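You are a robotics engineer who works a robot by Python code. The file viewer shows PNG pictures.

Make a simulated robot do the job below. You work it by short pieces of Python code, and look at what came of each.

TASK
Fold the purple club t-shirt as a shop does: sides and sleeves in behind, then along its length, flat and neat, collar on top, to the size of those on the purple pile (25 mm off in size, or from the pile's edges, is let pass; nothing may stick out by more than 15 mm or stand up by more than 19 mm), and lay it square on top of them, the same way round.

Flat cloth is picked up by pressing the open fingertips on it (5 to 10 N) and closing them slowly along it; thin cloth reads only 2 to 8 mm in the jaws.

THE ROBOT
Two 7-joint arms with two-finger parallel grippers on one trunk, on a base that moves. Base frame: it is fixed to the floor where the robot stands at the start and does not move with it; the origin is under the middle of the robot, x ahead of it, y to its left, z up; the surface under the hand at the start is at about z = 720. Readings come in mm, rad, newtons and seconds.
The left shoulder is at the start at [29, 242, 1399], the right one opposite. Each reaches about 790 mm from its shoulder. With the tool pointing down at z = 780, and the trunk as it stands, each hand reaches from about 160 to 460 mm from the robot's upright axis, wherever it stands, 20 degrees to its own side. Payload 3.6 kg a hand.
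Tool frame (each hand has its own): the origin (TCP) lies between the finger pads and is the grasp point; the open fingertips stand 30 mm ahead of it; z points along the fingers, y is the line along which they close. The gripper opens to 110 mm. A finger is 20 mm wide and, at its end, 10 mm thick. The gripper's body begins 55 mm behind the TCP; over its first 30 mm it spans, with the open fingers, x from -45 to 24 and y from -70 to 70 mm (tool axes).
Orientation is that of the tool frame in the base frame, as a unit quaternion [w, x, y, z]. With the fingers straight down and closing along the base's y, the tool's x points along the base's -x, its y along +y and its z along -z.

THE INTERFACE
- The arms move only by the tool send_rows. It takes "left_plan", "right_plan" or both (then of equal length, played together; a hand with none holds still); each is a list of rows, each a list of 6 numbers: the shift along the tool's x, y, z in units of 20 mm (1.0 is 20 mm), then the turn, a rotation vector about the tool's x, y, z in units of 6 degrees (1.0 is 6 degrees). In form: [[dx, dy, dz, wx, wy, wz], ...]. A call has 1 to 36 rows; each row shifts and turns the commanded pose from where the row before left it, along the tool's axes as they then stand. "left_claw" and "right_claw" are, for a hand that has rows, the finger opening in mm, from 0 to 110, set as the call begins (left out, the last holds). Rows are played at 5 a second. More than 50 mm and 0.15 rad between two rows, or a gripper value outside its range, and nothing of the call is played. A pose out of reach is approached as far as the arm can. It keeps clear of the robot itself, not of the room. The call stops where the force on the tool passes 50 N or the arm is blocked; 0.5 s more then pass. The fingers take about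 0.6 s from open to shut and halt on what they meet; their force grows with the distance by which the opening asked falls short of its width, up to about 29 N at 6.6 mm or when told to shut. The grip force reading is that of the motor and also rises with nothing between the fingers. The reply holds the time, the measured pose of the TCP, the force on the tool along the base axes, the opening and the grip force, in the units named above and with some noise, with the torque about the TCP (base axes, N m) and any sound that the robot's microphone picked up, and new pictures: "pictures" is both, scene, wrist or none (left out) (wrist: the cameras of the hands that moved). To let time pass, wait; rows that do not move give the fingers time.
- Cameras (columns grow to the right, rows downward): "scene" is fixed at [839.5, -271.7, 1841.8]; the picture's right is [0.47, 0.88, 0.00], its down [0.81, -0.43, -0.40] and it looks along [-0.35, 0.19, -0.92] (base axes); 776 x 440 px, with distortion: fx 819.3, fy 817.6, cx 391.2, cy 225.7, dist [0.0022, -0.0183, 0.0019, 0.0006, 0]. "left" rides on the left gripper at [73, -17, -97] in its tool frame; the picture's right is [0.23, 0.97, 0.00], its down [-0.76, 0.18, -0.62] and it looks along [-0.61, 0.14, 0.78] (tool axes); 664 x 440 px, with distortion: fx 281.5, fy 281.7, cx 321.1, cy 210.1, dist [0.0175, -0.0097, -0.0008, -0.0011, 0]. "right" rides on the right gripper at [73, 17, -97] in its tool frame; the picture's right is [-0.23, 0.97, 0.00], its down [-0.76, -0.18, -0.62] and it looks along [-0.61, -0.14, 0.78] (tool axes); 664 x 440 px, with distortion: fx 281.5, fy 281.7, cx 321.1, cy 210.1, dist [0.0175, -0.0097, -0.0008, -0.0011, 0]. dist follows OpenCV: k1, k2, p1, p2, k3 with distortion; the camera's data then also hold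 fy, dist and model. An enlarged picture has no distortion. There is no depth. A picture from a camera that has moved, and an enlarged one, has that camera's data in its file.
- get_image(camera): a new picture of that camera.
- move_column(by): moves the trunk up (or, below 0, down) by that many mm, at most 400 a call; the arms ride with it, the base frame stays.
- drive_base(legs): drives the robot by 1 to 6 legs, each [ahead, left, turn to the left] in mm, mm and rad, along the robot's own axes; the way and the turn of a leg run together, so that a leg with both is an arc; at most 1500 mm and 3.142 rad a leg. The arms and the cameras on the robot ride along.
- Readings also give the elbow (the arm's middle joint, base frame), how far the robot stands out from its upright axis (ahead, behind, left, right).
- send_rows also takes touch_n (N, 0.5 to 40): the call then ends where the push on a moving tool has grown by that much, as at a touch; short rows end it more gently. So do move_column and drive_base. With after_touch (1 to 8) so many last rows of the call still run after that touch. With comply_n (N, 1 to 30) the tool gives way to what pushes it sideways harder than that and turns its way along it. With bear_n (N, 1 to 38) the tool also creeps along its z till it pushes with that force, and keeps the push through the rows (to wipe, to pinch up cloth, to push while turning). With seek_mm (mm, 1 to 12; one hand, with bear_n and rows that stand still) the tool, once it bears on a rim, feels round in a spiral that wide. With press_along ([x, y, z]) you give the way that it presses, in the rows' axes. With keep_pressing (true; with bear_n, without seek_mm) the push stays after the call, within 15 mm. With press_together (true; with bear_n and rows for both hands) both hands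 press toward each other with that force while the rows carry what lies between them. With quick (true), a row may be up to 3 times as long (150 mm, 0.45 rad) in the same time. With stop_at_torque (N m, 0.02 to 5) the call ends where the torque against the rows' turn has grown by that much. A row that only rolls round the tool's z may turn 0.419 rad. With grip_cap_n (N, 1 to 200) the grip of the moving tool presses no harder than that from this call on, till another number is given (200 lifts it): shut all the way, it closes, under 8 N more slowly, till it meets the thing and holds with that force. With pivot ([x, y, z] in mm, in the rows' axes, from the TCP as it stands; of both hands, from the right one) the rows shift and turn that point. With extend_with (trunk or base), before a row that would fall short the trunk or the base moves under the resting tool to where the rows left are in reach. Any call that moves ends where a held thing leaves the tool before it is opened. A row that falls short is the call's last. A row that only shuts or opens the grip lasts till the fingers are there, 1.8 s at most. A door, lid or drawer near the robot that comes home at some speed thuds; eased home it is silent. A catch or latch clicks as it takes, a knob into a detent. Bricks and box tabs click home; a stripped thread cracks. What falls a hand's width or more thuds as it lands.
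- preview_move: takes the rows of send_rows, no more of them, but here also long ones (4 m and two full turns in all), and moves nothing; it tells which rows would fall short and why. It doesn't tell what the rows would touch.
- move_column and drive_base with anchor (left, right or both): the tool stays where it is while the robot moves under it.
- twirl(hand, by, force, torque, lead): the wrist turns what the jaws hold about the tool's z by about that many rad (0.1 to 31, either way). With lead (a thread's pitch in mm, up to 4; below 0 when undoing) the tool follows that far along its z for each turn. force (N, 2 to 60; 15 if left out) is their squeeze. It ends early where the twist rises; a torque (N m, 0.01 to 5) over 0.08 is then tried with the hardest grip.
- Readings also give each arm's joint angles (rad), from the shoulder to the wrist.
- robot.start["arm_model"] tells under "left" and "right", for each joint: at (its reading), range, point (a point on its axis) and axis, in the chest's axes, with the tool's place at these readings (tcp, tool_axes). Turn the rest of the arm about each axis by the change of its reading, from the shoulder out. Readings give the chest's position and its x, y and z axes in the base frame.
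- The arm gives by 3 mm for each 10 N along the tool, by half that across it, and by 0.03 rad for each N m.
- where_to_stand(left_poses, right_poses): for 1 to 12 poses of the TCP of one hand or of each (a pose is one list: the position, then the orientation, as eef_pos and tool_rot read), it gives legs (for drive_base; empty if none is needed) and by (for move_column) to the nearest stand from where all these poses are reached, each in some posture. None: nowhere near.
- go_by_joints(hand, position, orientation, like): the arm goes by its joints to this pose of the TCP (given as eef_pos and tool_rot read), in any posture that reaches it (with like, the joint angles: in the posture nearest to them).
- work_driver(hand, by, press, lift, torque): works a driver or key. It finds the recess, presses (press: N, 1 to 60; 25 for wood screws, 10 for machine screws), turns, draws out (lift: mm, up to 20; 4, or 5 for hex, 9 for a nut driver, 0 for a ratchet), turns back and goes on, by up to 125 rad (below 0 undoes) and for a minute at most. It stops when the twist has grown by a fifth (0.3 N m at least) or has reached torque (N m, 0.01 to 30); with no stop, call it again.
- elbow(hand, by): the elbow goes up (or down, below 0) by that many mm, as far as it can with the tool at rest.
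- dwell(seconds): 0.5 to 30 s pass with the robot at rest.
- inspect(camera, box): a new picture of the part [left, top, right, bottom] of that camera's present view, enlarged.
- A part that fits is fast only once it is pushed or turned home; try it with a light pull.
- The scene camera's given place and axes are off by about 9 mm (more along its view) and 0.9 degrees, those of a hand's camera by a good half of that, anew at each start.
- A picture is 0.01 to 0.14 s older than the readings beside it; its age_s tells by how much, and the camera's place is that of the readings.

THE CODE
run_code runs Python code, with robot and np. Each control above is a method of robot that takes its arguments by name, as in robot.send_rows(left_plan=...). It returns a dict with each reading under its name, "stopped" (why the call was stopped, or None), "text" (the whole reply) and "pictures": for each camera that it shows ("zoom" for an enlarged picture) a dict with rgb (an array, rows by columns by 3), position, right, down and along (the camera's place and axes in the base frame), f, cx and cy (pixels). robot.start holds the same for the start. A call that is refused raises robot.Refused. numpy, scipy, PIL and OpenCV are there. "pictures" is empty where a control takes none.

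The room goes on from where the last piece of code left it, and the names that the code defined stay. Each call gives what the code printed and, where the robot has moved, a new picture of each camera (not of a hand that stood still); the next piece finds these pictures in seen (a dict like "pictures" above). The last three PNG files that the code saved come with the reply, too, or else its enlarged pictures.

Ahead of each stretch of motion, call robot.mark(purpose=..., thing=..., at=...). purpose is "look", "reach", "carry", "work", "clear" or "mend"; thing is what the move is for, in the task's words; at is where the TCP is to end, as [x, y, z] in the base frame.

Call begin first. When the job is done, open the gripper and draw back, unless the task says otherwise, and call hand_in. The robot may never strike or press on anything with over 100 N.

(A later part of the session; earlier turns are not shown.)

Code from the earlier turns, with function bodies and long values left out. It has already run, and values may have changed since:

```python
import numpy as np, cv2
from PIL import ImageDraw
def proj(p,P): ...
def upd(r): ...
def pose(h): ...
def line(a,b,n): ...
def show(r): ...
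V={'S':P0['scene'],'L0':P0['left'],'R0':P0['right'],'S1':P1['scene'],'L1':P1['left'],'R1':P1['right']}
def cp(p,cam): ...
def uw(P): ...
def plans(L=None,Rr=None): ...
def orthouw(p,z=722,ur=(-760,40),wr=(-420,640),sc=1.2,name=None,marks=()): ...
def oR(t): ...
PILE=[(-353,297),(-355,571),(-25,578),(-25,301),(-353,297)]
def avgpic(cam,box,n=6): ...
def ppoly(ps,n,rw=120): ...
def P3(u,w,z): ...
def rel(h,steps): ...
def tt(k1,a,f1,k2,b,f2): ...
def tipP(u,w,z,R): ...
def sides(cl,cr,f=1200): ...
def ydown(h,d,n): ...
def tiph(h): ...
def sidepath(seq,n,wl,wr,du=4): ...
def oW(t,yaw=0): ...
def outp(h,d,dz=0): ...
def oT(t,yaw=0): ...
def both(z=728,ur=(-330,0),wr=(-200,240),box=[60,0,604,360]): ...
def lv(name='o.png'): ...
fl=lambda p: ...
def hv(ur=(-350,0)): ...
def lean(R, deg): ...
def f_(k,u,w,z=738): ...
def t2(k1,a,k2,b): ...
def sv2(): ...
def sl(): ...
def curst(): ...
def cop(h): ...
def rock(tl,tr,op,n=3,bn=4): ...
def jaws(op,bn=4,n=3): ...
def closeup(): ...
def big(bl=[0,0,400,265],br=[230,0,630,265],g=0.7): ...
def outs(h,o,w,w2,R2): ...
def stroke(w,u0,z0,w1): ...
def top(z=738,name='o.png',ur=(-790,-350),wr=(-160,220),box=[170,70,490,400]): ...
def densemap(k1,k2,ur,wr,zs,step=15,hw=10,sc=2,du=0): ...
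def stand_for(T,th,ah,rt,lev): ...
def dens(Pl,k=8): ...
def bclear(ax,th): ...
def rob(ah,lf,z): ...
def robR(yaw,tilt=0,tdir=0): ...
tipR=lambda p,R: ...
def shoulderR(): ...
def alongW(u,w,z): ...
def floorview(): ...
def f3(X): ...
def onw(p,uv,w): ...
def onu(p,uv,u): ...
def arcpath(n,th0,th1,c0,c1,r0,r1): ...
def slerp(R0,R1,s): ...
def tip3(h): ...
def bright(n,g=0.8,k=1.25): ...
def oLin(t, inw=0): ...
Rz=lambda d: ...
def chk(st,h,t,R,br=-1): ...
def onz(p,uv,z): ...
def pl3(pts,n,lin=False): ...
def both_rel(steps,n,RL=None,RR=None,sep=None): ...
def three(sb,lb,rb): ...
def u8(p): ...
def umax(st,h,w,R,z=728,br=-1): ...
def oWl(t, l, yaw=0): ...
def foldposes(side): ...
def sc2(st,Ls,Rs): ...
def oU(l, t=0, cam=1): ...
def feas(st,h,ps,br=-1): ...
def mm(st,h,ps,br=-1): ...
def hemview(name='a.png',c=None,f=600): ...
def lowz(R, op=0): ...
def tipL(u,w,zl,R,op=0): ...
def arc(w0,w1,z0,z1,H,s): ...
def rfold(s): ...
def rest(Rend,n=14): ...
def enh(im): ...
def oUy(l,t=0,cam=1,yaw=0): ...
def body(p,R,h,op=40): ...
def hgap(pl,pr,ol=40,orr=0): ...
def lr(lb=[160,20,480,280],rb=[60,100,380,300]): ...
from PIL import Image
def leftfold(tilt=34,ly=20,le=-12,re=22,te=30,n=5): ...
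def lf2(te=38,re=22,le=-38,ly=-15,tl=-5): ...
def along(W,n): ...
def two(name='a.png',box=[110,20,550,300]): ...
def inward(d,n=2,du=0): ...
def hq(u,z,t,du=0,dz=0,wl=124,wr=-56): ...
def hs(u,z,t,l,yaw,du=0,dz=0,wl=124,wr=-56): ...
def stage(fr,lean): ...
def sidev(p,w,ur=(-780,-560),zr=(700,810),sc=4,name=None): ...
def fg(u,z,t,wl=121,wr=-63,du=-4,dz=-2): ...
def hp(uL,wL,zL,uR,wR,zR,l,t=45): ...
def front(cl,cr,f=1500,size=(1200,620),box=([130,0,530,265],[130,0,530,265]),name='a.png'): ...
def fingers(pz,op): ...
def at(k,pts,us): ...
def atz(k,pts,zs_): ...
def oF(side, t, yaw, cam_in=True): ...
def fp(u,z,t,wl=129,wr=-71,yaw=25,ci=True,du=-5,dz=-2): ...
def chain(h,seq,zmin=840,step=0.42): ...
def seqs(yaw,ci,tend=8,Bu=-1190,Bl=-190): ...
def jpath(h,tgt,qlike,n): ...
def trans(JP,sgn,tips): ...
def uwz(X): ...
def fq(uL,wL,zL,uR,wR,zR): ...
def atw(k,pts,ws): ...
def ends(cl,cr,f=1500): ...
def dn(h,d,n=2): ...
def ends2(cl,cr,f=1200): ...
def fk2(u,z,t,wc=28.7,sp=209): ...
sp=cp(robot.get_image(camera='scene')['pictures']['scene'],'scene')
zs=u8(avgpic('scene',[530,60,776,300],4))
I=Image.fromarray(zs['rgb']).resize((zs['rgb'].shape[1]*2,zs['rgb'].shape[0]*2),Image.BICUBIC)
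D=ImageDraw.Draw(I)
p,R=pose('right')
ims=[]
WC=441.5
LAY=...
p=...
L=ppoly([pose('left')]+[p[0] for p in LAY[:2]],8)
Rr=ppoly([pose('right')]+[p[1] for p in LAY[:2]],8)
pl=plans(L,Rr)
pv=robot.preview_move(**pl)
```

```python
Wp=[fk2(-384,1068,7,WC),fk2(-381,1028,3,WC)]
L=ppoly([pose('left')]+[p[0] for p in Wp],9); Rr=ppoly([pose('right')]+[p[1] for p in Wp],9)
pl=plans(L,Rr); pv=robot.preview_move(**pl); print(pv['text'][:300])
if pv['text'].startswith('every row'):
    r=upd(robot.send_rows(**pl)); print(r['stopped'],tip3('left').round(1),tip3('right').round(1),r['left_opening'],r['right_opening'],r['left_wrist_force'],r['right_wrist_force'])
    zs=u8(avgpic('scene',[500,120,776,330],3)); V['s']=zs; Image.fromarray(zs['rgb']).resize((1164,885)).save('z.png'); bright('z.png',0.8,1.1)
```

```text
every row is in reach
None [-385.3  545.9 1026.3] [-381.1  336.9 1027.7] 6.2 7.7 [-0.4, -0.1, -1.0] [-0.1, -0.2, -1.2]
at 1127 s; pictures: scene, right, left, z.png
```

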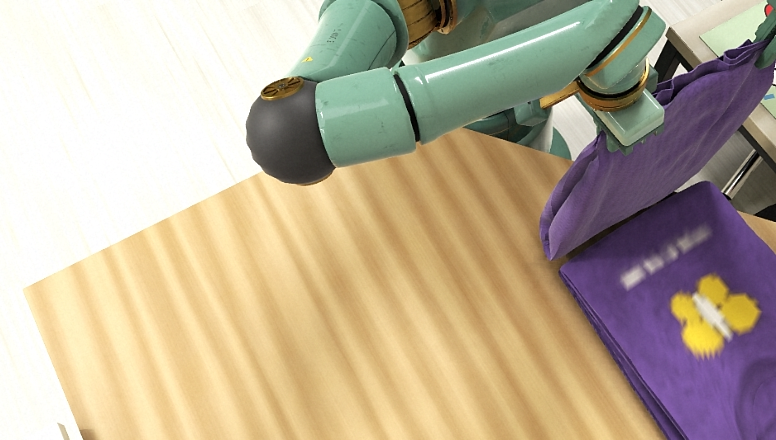

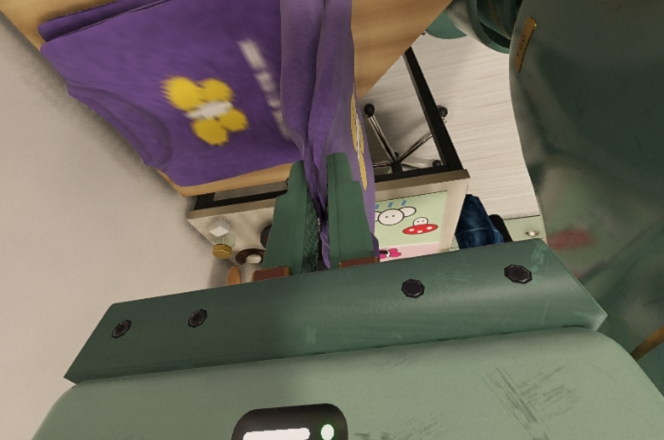

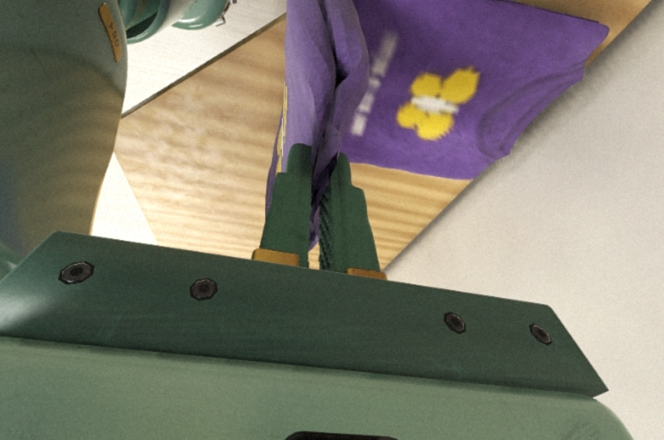

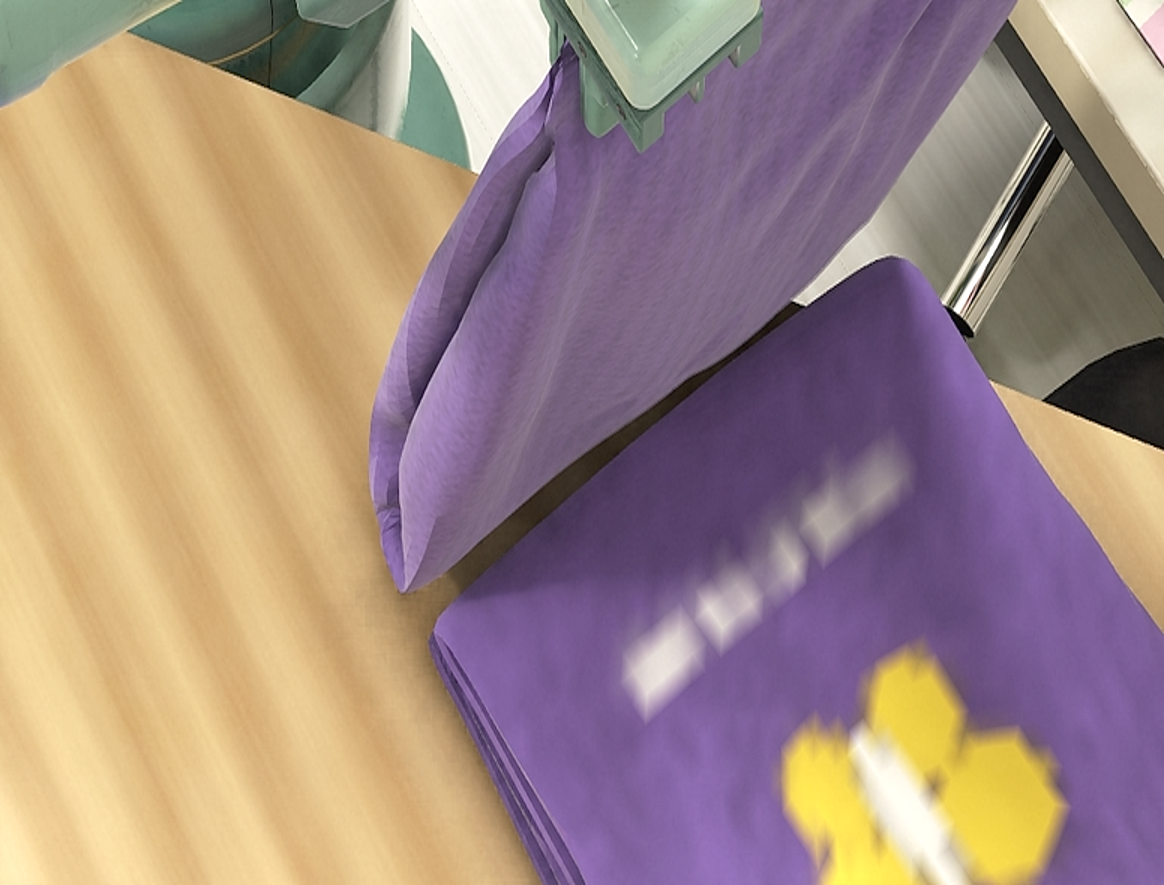

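```python
print([uw(onz(zs,np.array((403,593))*np.array([zs['rgb'].shape[1]/1164,zs['rgb'].shape[0]/885]),z)).round(0).tolist() for z in (735,745,755)])
Wp=[fk2(-352,1020,1,WC),fk2(-310,1005,-2,WC),fk2(-247,976,-5,WC),fk2(-192,936,-5,WC)]
L=ppoly([pose('left')]+[p[0] for p in Wp],16); Rr=ppoly([pose('right')]+[p[1] for p in Wp],16)
pl=plans(L,Rr); pv=robot.preview_move(**pl); print(pv['text'][:300])
if pv['text'].startswith('every row'):
    r=upd(robot.send_rows(**pl)); print(r['stopped'],tip3('left').round(1),tip3('right').round(1),r['left_opening'],r['right_opening'],r['left_wrist_force'],r['right_wrist_force'],r['left_elbow'],r['right_elbow'])
    zs=u8(avgpic('scene',[500,150,776,440],3)); V['s']=zs; orthouw(zs,z=772,ur=(-420,-120),wr=(240,620),sc=2.6,name='o.png',marks=[PILE]); bright('o.png',0.8,1.1)
```

```text
[[-366.0, 295.0], [-363.0, 292.0], [-361.0, 288.0]]
every row is in reach
None [-197.4  547.2  933.7] [-191.7  337.1  935.9] 6.4 7.7 [-0.8, 0.0, -0.8] [0.0, 0.4, -1.0] [520.9, 625.0, 1107.1] [551.9, -111.0, 1130.0]
at 1131 s; pictures: scene, right, left, o.png
```

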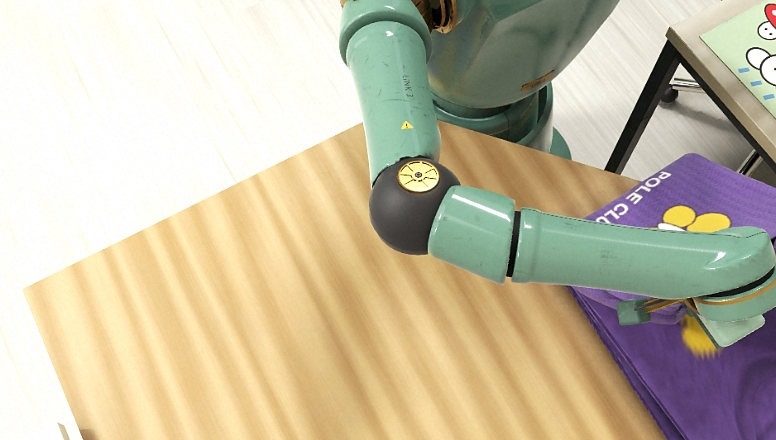

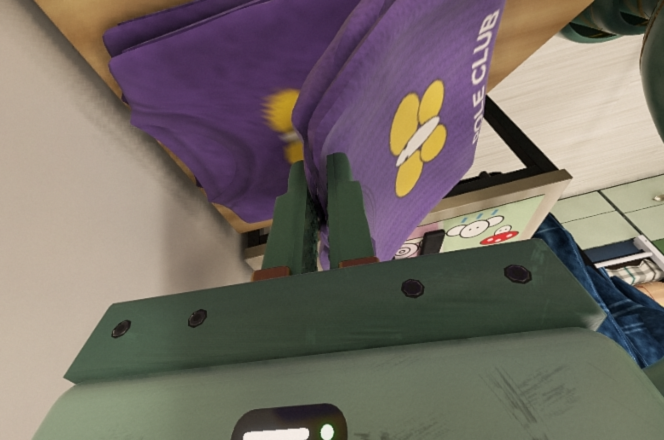

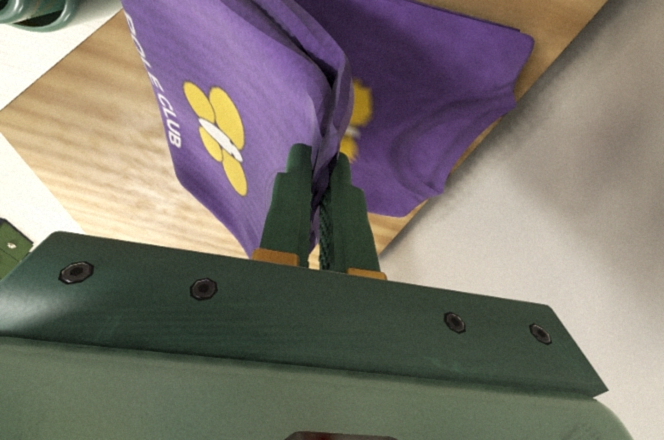

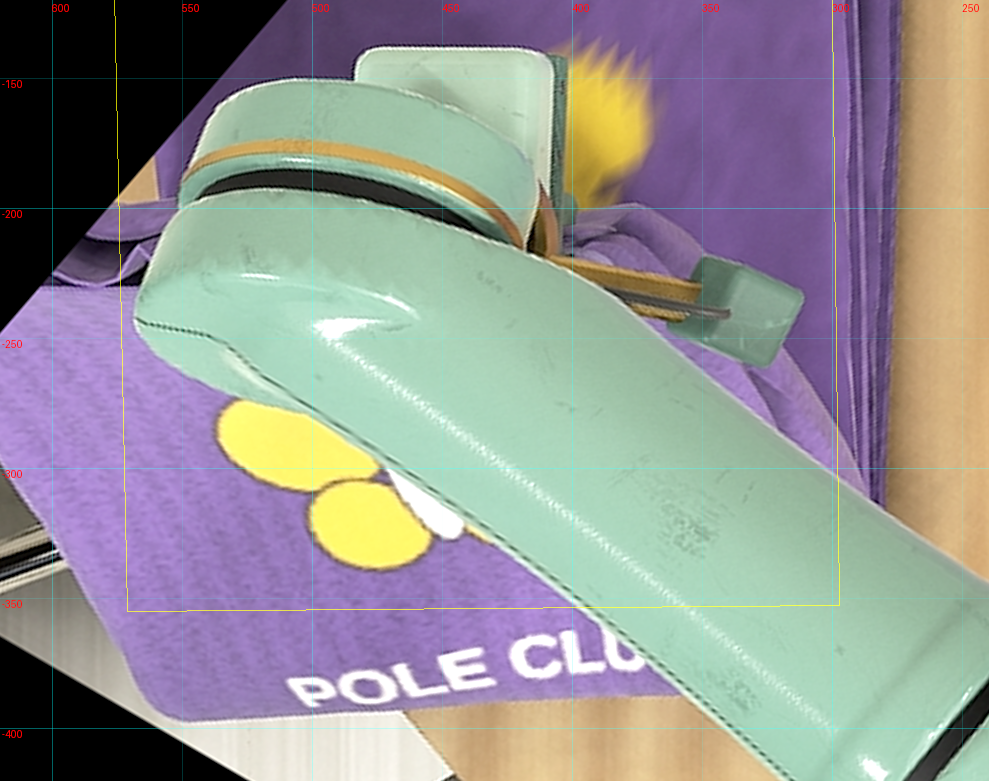

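```python
Wp=[fk2(-148,886,-4,WC),fk2(-118,842,-2,WC),fk2(-98,812,0,WC)]
L=ppoly([pose('left')]+[p[0] for p in Wp],11); Rr=ppoly([pose('right')]+[p[1] for p in Wp],11)
pl=plans(L,Rr); pv=robot.preview_move(**pl); print(pv['text'][:300])
if pv['text'].startswith('every row'):
    r=upd(robot.send_rows(**pl)); print(r['stopped'],tip3('left').round(1),tip3('right').round(1),r['left_opening'],r['right_opening'],r['left_wrist_force'],r['right_wrist_force'],r['left_elbow'],r['right_elbow'])
    zs=u8(avgpic('scene',[500,150,776,440],3)); V['s']=zs; orthouw(zs,z=778,ur=(-420,-120),wr=(240,620),sc=2.6,name='o.png',marks=[PILE]); bright('o.png',0.8,1.1)
    two('a.png',[0,0,664,300])
```

```text
every row is in reach
None [-103.4  546.   810.4] [-98.7 336.8 811.6] 6.4 7.7 [-0.8, -0.1, -0.6] [0.0, 0.1, -0.4] [549.0, 563.0, 1033.9] [579.1, -49.0, 1049.0]
at 1134 s; pictures: scene, right, left, o.png, a.png
```

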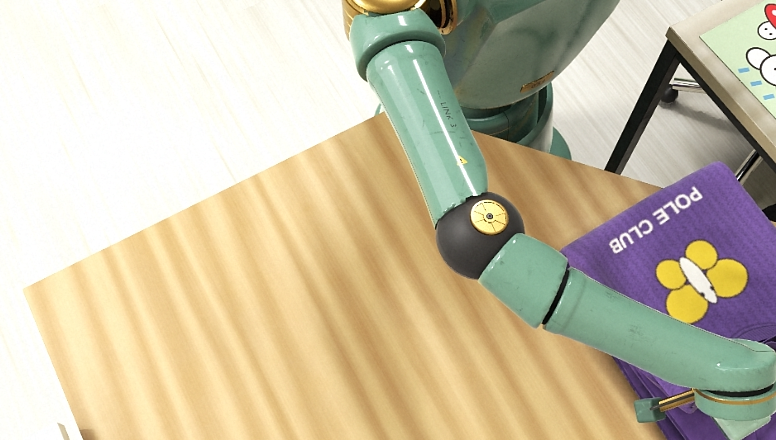

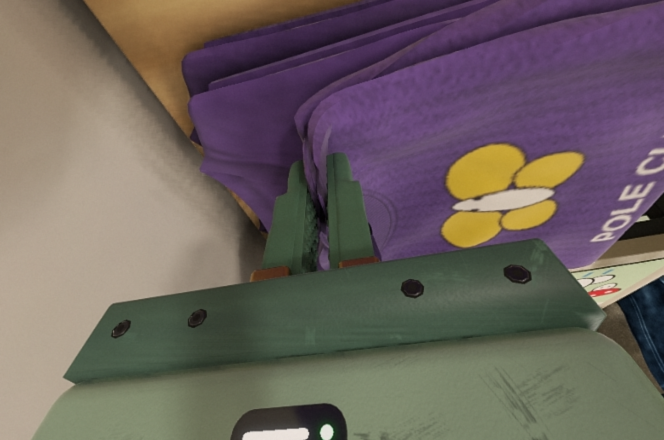

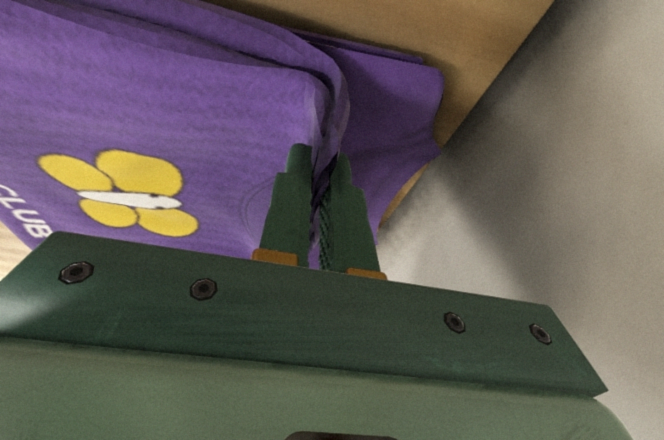

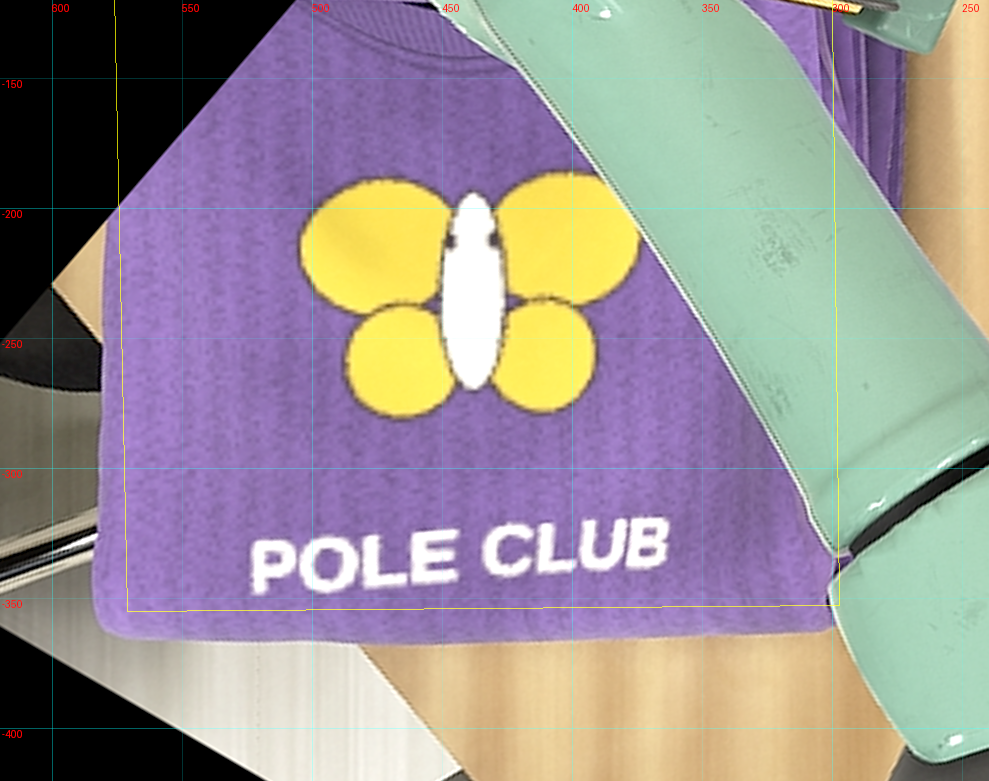

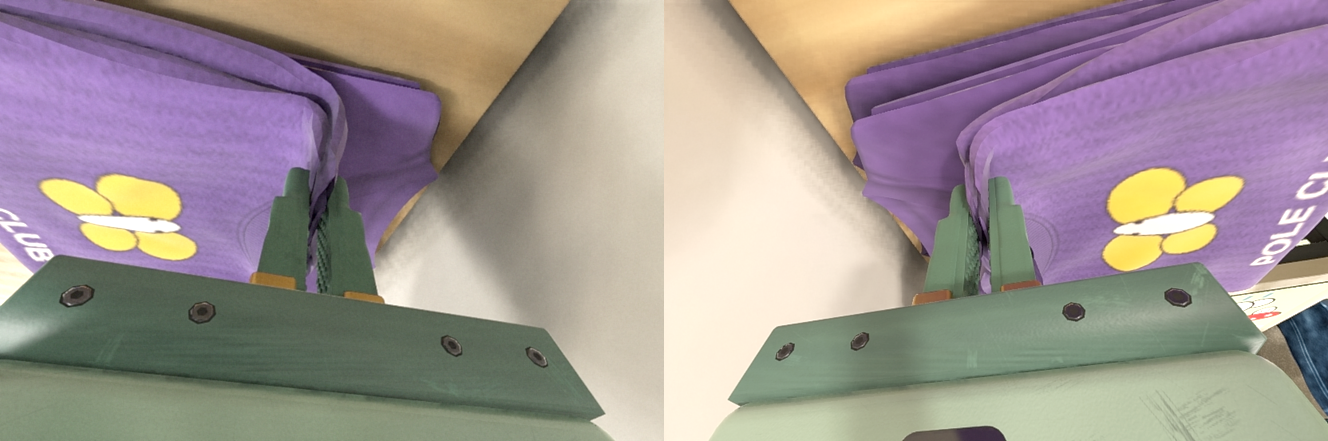

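```python
E=fk2(-86,801,-2,WC)
L=line(pose('left'),E[0],4); Rr=line(pose('right'),E[1],4)
pl=plans(L,Rr); pv=robot.preview_move(**pl); print(pv['text'][:300])
if pv['text'].startswith('every row'):
    r=upd(robot.send_rows(**pl)); print(r['stopped'],tip3('left').round(1),tip3('right').round(1),r['left_wrist_force'],r['right_wrist_force'])
    st=[(0,0,1),(1,0,3),(1,0,4),(0,0,4),(0,0,4)]
    pl=dict(left_plan=rel('left',st),right_plan=rel('right',st)); pv=robot.preview_move(**pl); print(pv['text'][:300])
    if pv['text'].startswith('every row') and not r['stopped']:
        robot.mark(purpose="clear",thing="folded purple club t-shirt on the pile: let go",at=[float(x) for x in fk2(-84,817,-2,WC)[0][0]])
        r=upd(robot.send_rows(**pl,left_claw=104,right_claw=104)); print(r['stopped'],tip3('left').round(1),tip3('right').round(1),r['left_opening'],r['right_opening'],r['left_wrist_force'],r['right_wrist_force'])
    zs=u8(avgpic('scene',[500,150,776,440],3)); V['s']=zs; orthouw(zs,z=785,ur=(-420,-120),wr=(240,620),sc=2.6,name='o.png',marks=[PILE]); bright('o.png',0.8,1.1)
    two('a.png',[120,0,560,290])
```

```text
every row is in reach
None [-90.7 546.1 799.1] [-86.3 336.7 801.3] [-1.3, 0.0, -0.1] [-0.5, 0.1, -0.4]
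every row is in reach
None [-88.6 546.1 814.5] [-83.8 336.9 817.3] 104.2 104.3 [-0.4, 0.2, -0.4] [0.2, -0.2, -0.5]
at 1138 s; pictures: scene, right, left, o.png, a.png
```

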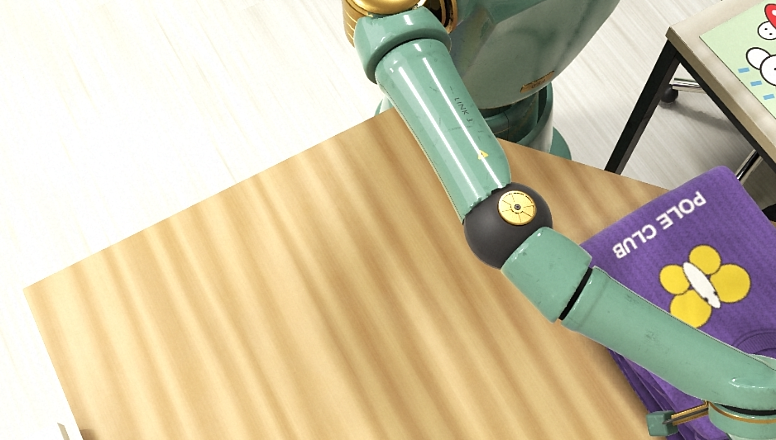

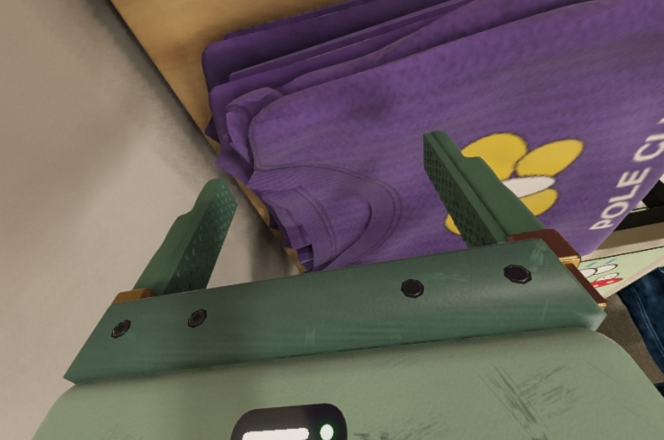

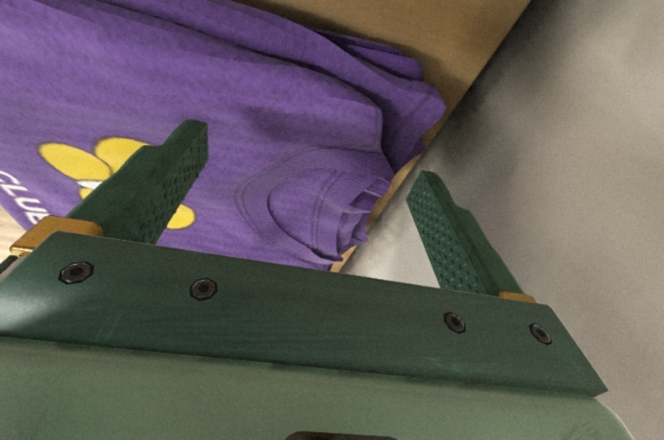

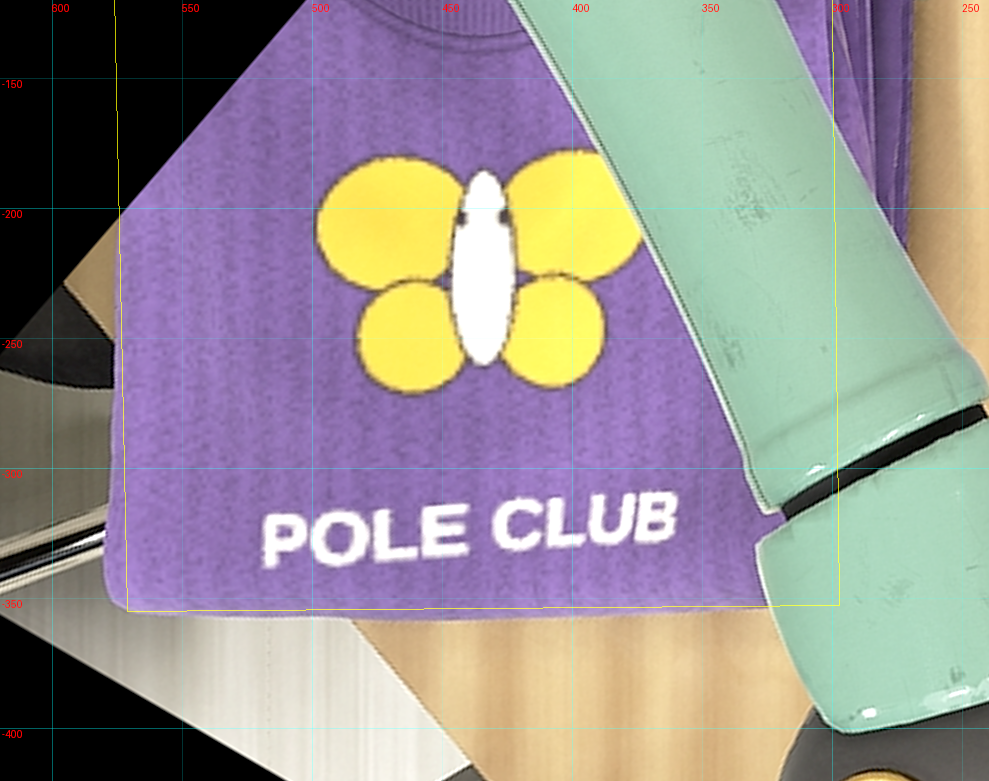

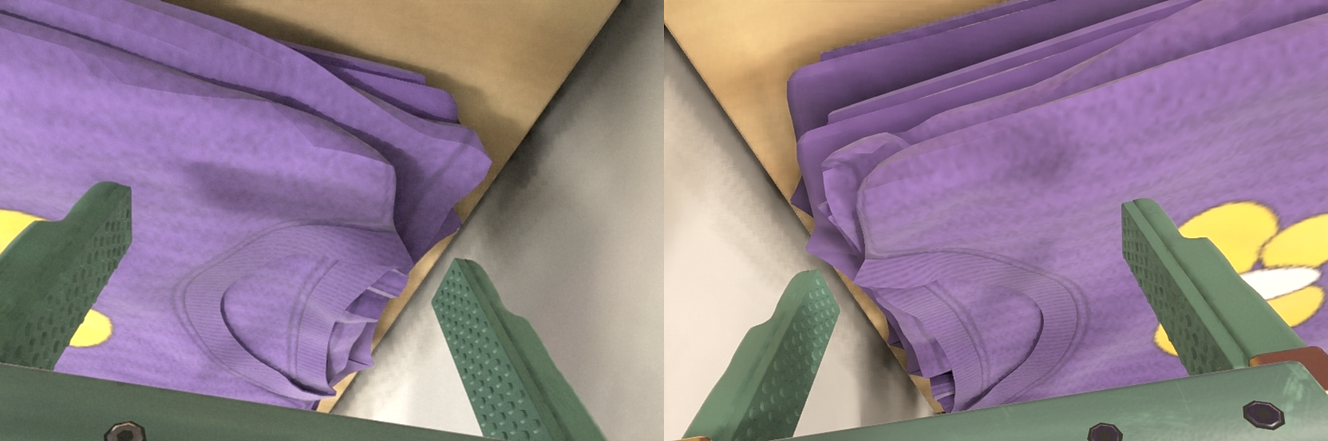

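```python
V['l']=u8(avgpic('left',[200,0,480,280],5)); V['r']=u8(avgpic('right',[170,0,450,280],5))
print(uwz(V['l']['position']).round(0),uwz(V['r']['position']).round(0))
a=orthouw(V['l'],z=782,ur=(-170,20),wr=(260,620),sc=3.4,marks=[PILE]); b=orthouw(V['r'],z=782,ur=(-170,20),wr=(260,620),sc=3.4,marks=[PILE])
Image.fromarray(np.vstack([a,b])).save('o.png'); bright('o.png',0.7,1.2)
Image.fromarray(np.vstack([cv2.resize(V['l']['rgb'],(1000,1000)),cv2.resize(V['r']['rgb'],(1000,1000))])[:1000]).save('a.png'); bright('a.png',0.7,1.2)
Image.fromarray(cv2.resize(V['r']['rgb'],(1000,1000))).save('b.png'); bright('b.png',0.7,1.2); print(V['l']['rgb'].shape)
```

```text
[[-100.  644.  917.]] [[-98. 229. 923.]]
(441, 664, 3)
at 1138 s; pictures: o.png, a.png, b.png
```

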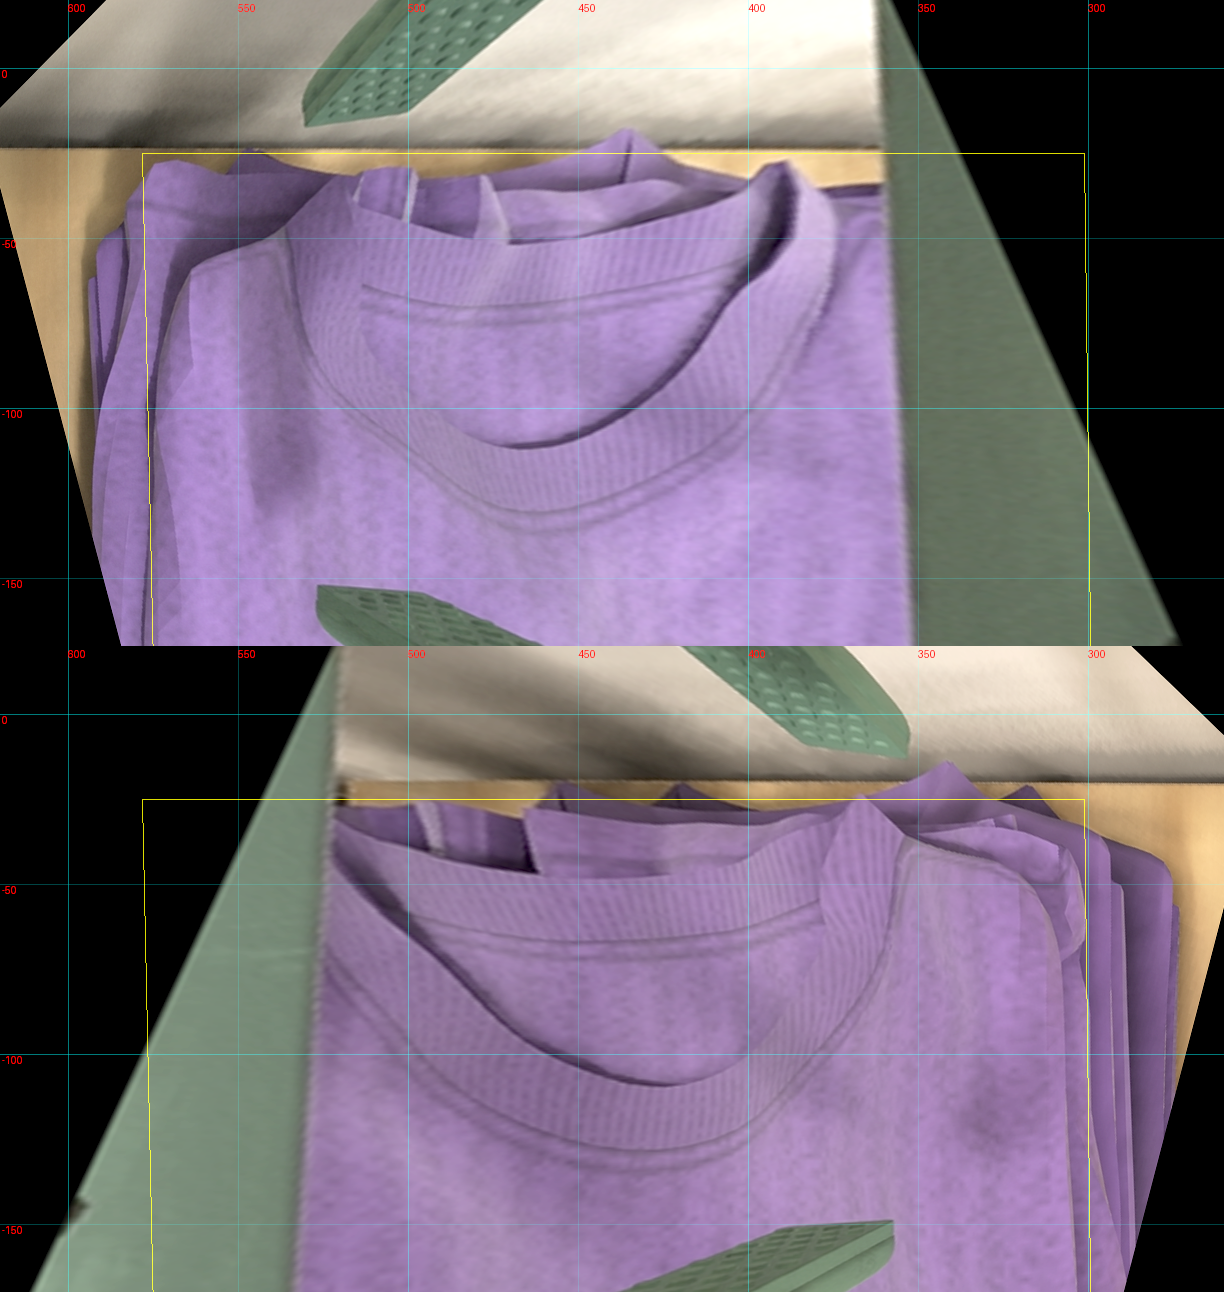

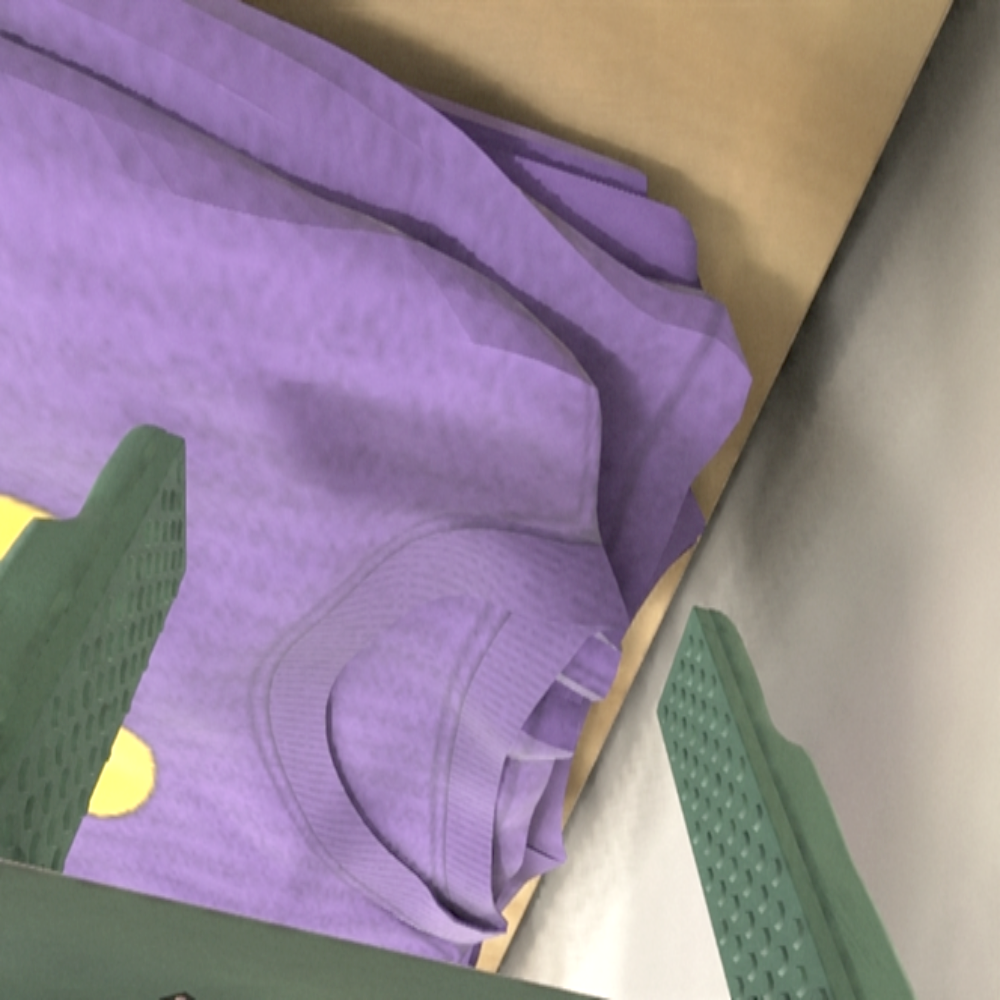

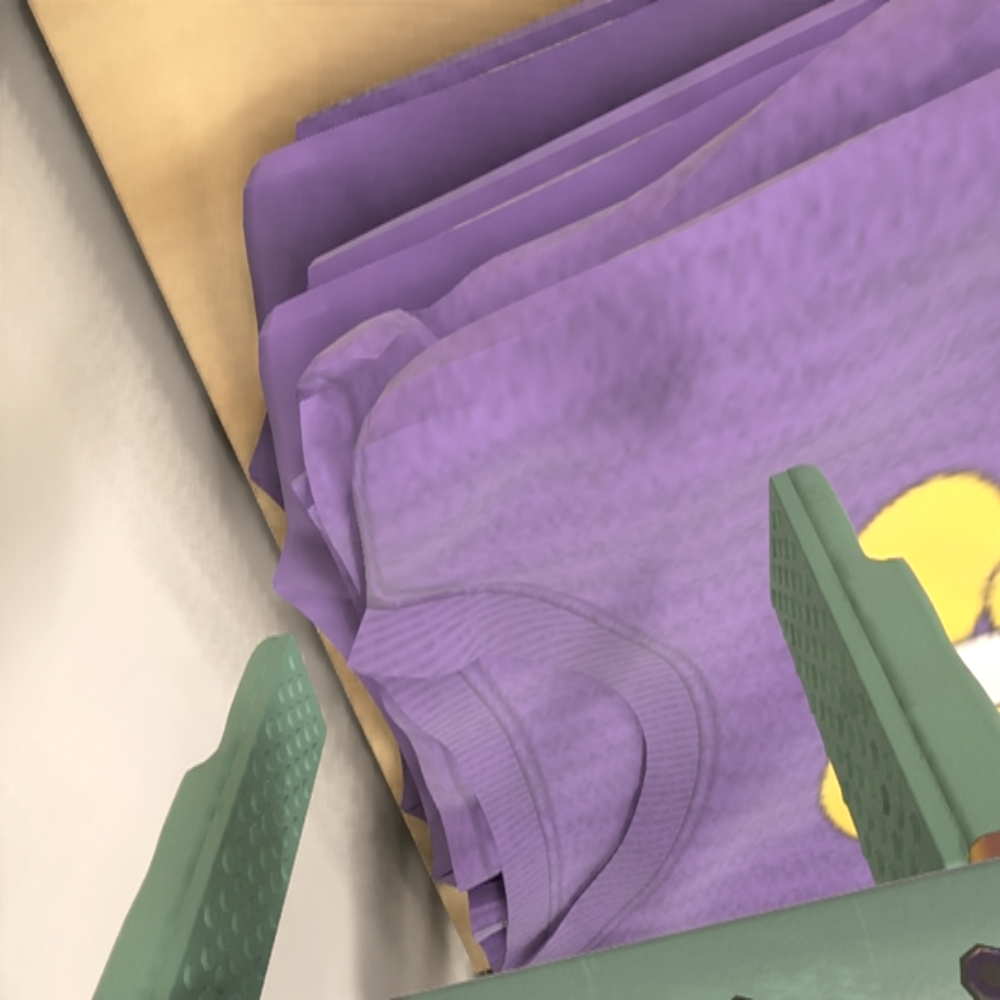

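```python
V['lA']=V['l']; V['rA']=V['r']
def hq2(uL,wL,zL,uR,wR,zR,l,t=25): return tipP(uL,wL,zL,oWl(t,-l)),tipP(uR,wR,zR,oWl(t,l))
HV=hq2(-100,566,828,-92,312,830,28)
G2=hq2(-78,560,786,-68,318,788,28); G3=hq2(-45,560,796,-42,318,798,32)
midp=(tipP(-96,554,836,slerp(pose('left')[1],HV[0][1],0.5)),tipP(-90,327,838,slerp(pose('right')[1],HV[1][1],0.5)))
L=ppoly([pose('left'),midp[0],HV[0]],16); Rr=ppoly([pose('right'),midp[1],HV[1]],16)
print(min(hgap(a,b,60,60) for a,b in zip(L,Rr)))
for a,b in list(zip(L,Rr))[::3]+[G2,G3]:
    A=uwz(np.vstack([body(*a,'left',60),body(*b,'right',60)])); print('max u',A[:,0].max().round(0),'w',A[:,1].min().round(0),A[:,1].max().round(0),'min z',A[:,2].min().round(0))
pl=plans(L,Rr); print(robot.preview_move(**pl)['text'][:500])
print(robot.preview_move(**plans(L+[G2[0],G3[0]],Rr+[G2[1],G3[1]]))['text'][:700])
for nm,a,b in (('collar tip R',(500,925),(352,668)),('neck front',(335,720),(643,740))):
    s=np.array([664/1000,441/1000]); print(nm,tt('l',np.array(a)*s,1,'r',np.array(b)*s,1))
```

```text
150.7242768613348
max u -8.0 w 200.0 682.0 min z 811.0
max u -8.0 w 191.0 691.0 min z 816.0
max u -17.0 w 177.0 704.0 min z 820.0
max u -38.0 w 168.0 712.0 min z 816.0
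max u -65.0 w 175.0 704.0 min z 808.0
max u -83.0 w 170.0 708.0 min z 804.0
max u -59.0 w 176.0 702.0 min z 762.0
max u -33.0 w 164.0 714.0 min z 769.0
every row is in reach
every row is in reach
collar tip R ([-23.5, 374.8, 774.1], [[3.1, 2.2], [4.7, -2.9]])
neck front ([-109.7, 443.8, 767.2], [[-0.4, 0.0], [-0.4, 0.1]])
at 1138 s; pictures: scene
```

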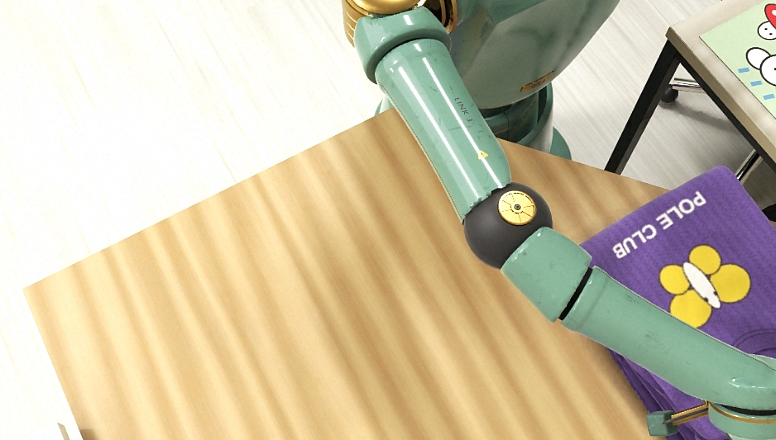

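```python
robot.mark(purpose="reach",thing="shoulders of the folded purple club t-shirt",at=[float(x) for x in G2[0][0]])
r=upd(robot.send_rows(**pl,left_claw=44,right_claw=44)); show(r); print(tip3('left').round(1),tip3('right').round(1))
front((-65,555,780),(-58,325,780),f=1300,box=([130,0,530,220],[130,0,530,220])); bright('a.png',0.85,1.15)
```

```text
t 1141.9 stopped: None
left [796.5 402.6 852.9] z [ 0.44 -0.41 -0.8 ] y [-0.03  0.88 -0.47] F [-0.3, 0.1, -0.4] open 43.5 grip 0.0 elbow [498.9, 669.0, 1054.8] q [1.881, 0.682, -1.763, 1.559, 1.751, -0.874, 1.244]
right [815.8 124.5 854.5] z [ 0.4   0.45 -0.8 ] y [-0.04  0.88  0.47] F [-0.1, 0.1, -0.4] open 44.5 grip 0.0 elbow [540.2, -151.1, 1095.9] q [2.063, 0.634, -2.04, 1.531, 1.894, -0.688, 1.147]
base [133.5, 234.8, 0.042] chest [239.4, 240.8, 1060.1] [0.9578, 0.0445, -0.284] travel [-173.0, 590.0] out [690.0, 320.0, 490.0, 480.0]
["left joints allow a turn about the tool's z of: [4.189, -2.269]", "right joints allow a turn about the tool's z of: [2.269, -4.189]"]
[-99.9 566.  829. ] [-92.5 313.  830.5]
at 1142 s; pictures: scene, right, left, a.png
```

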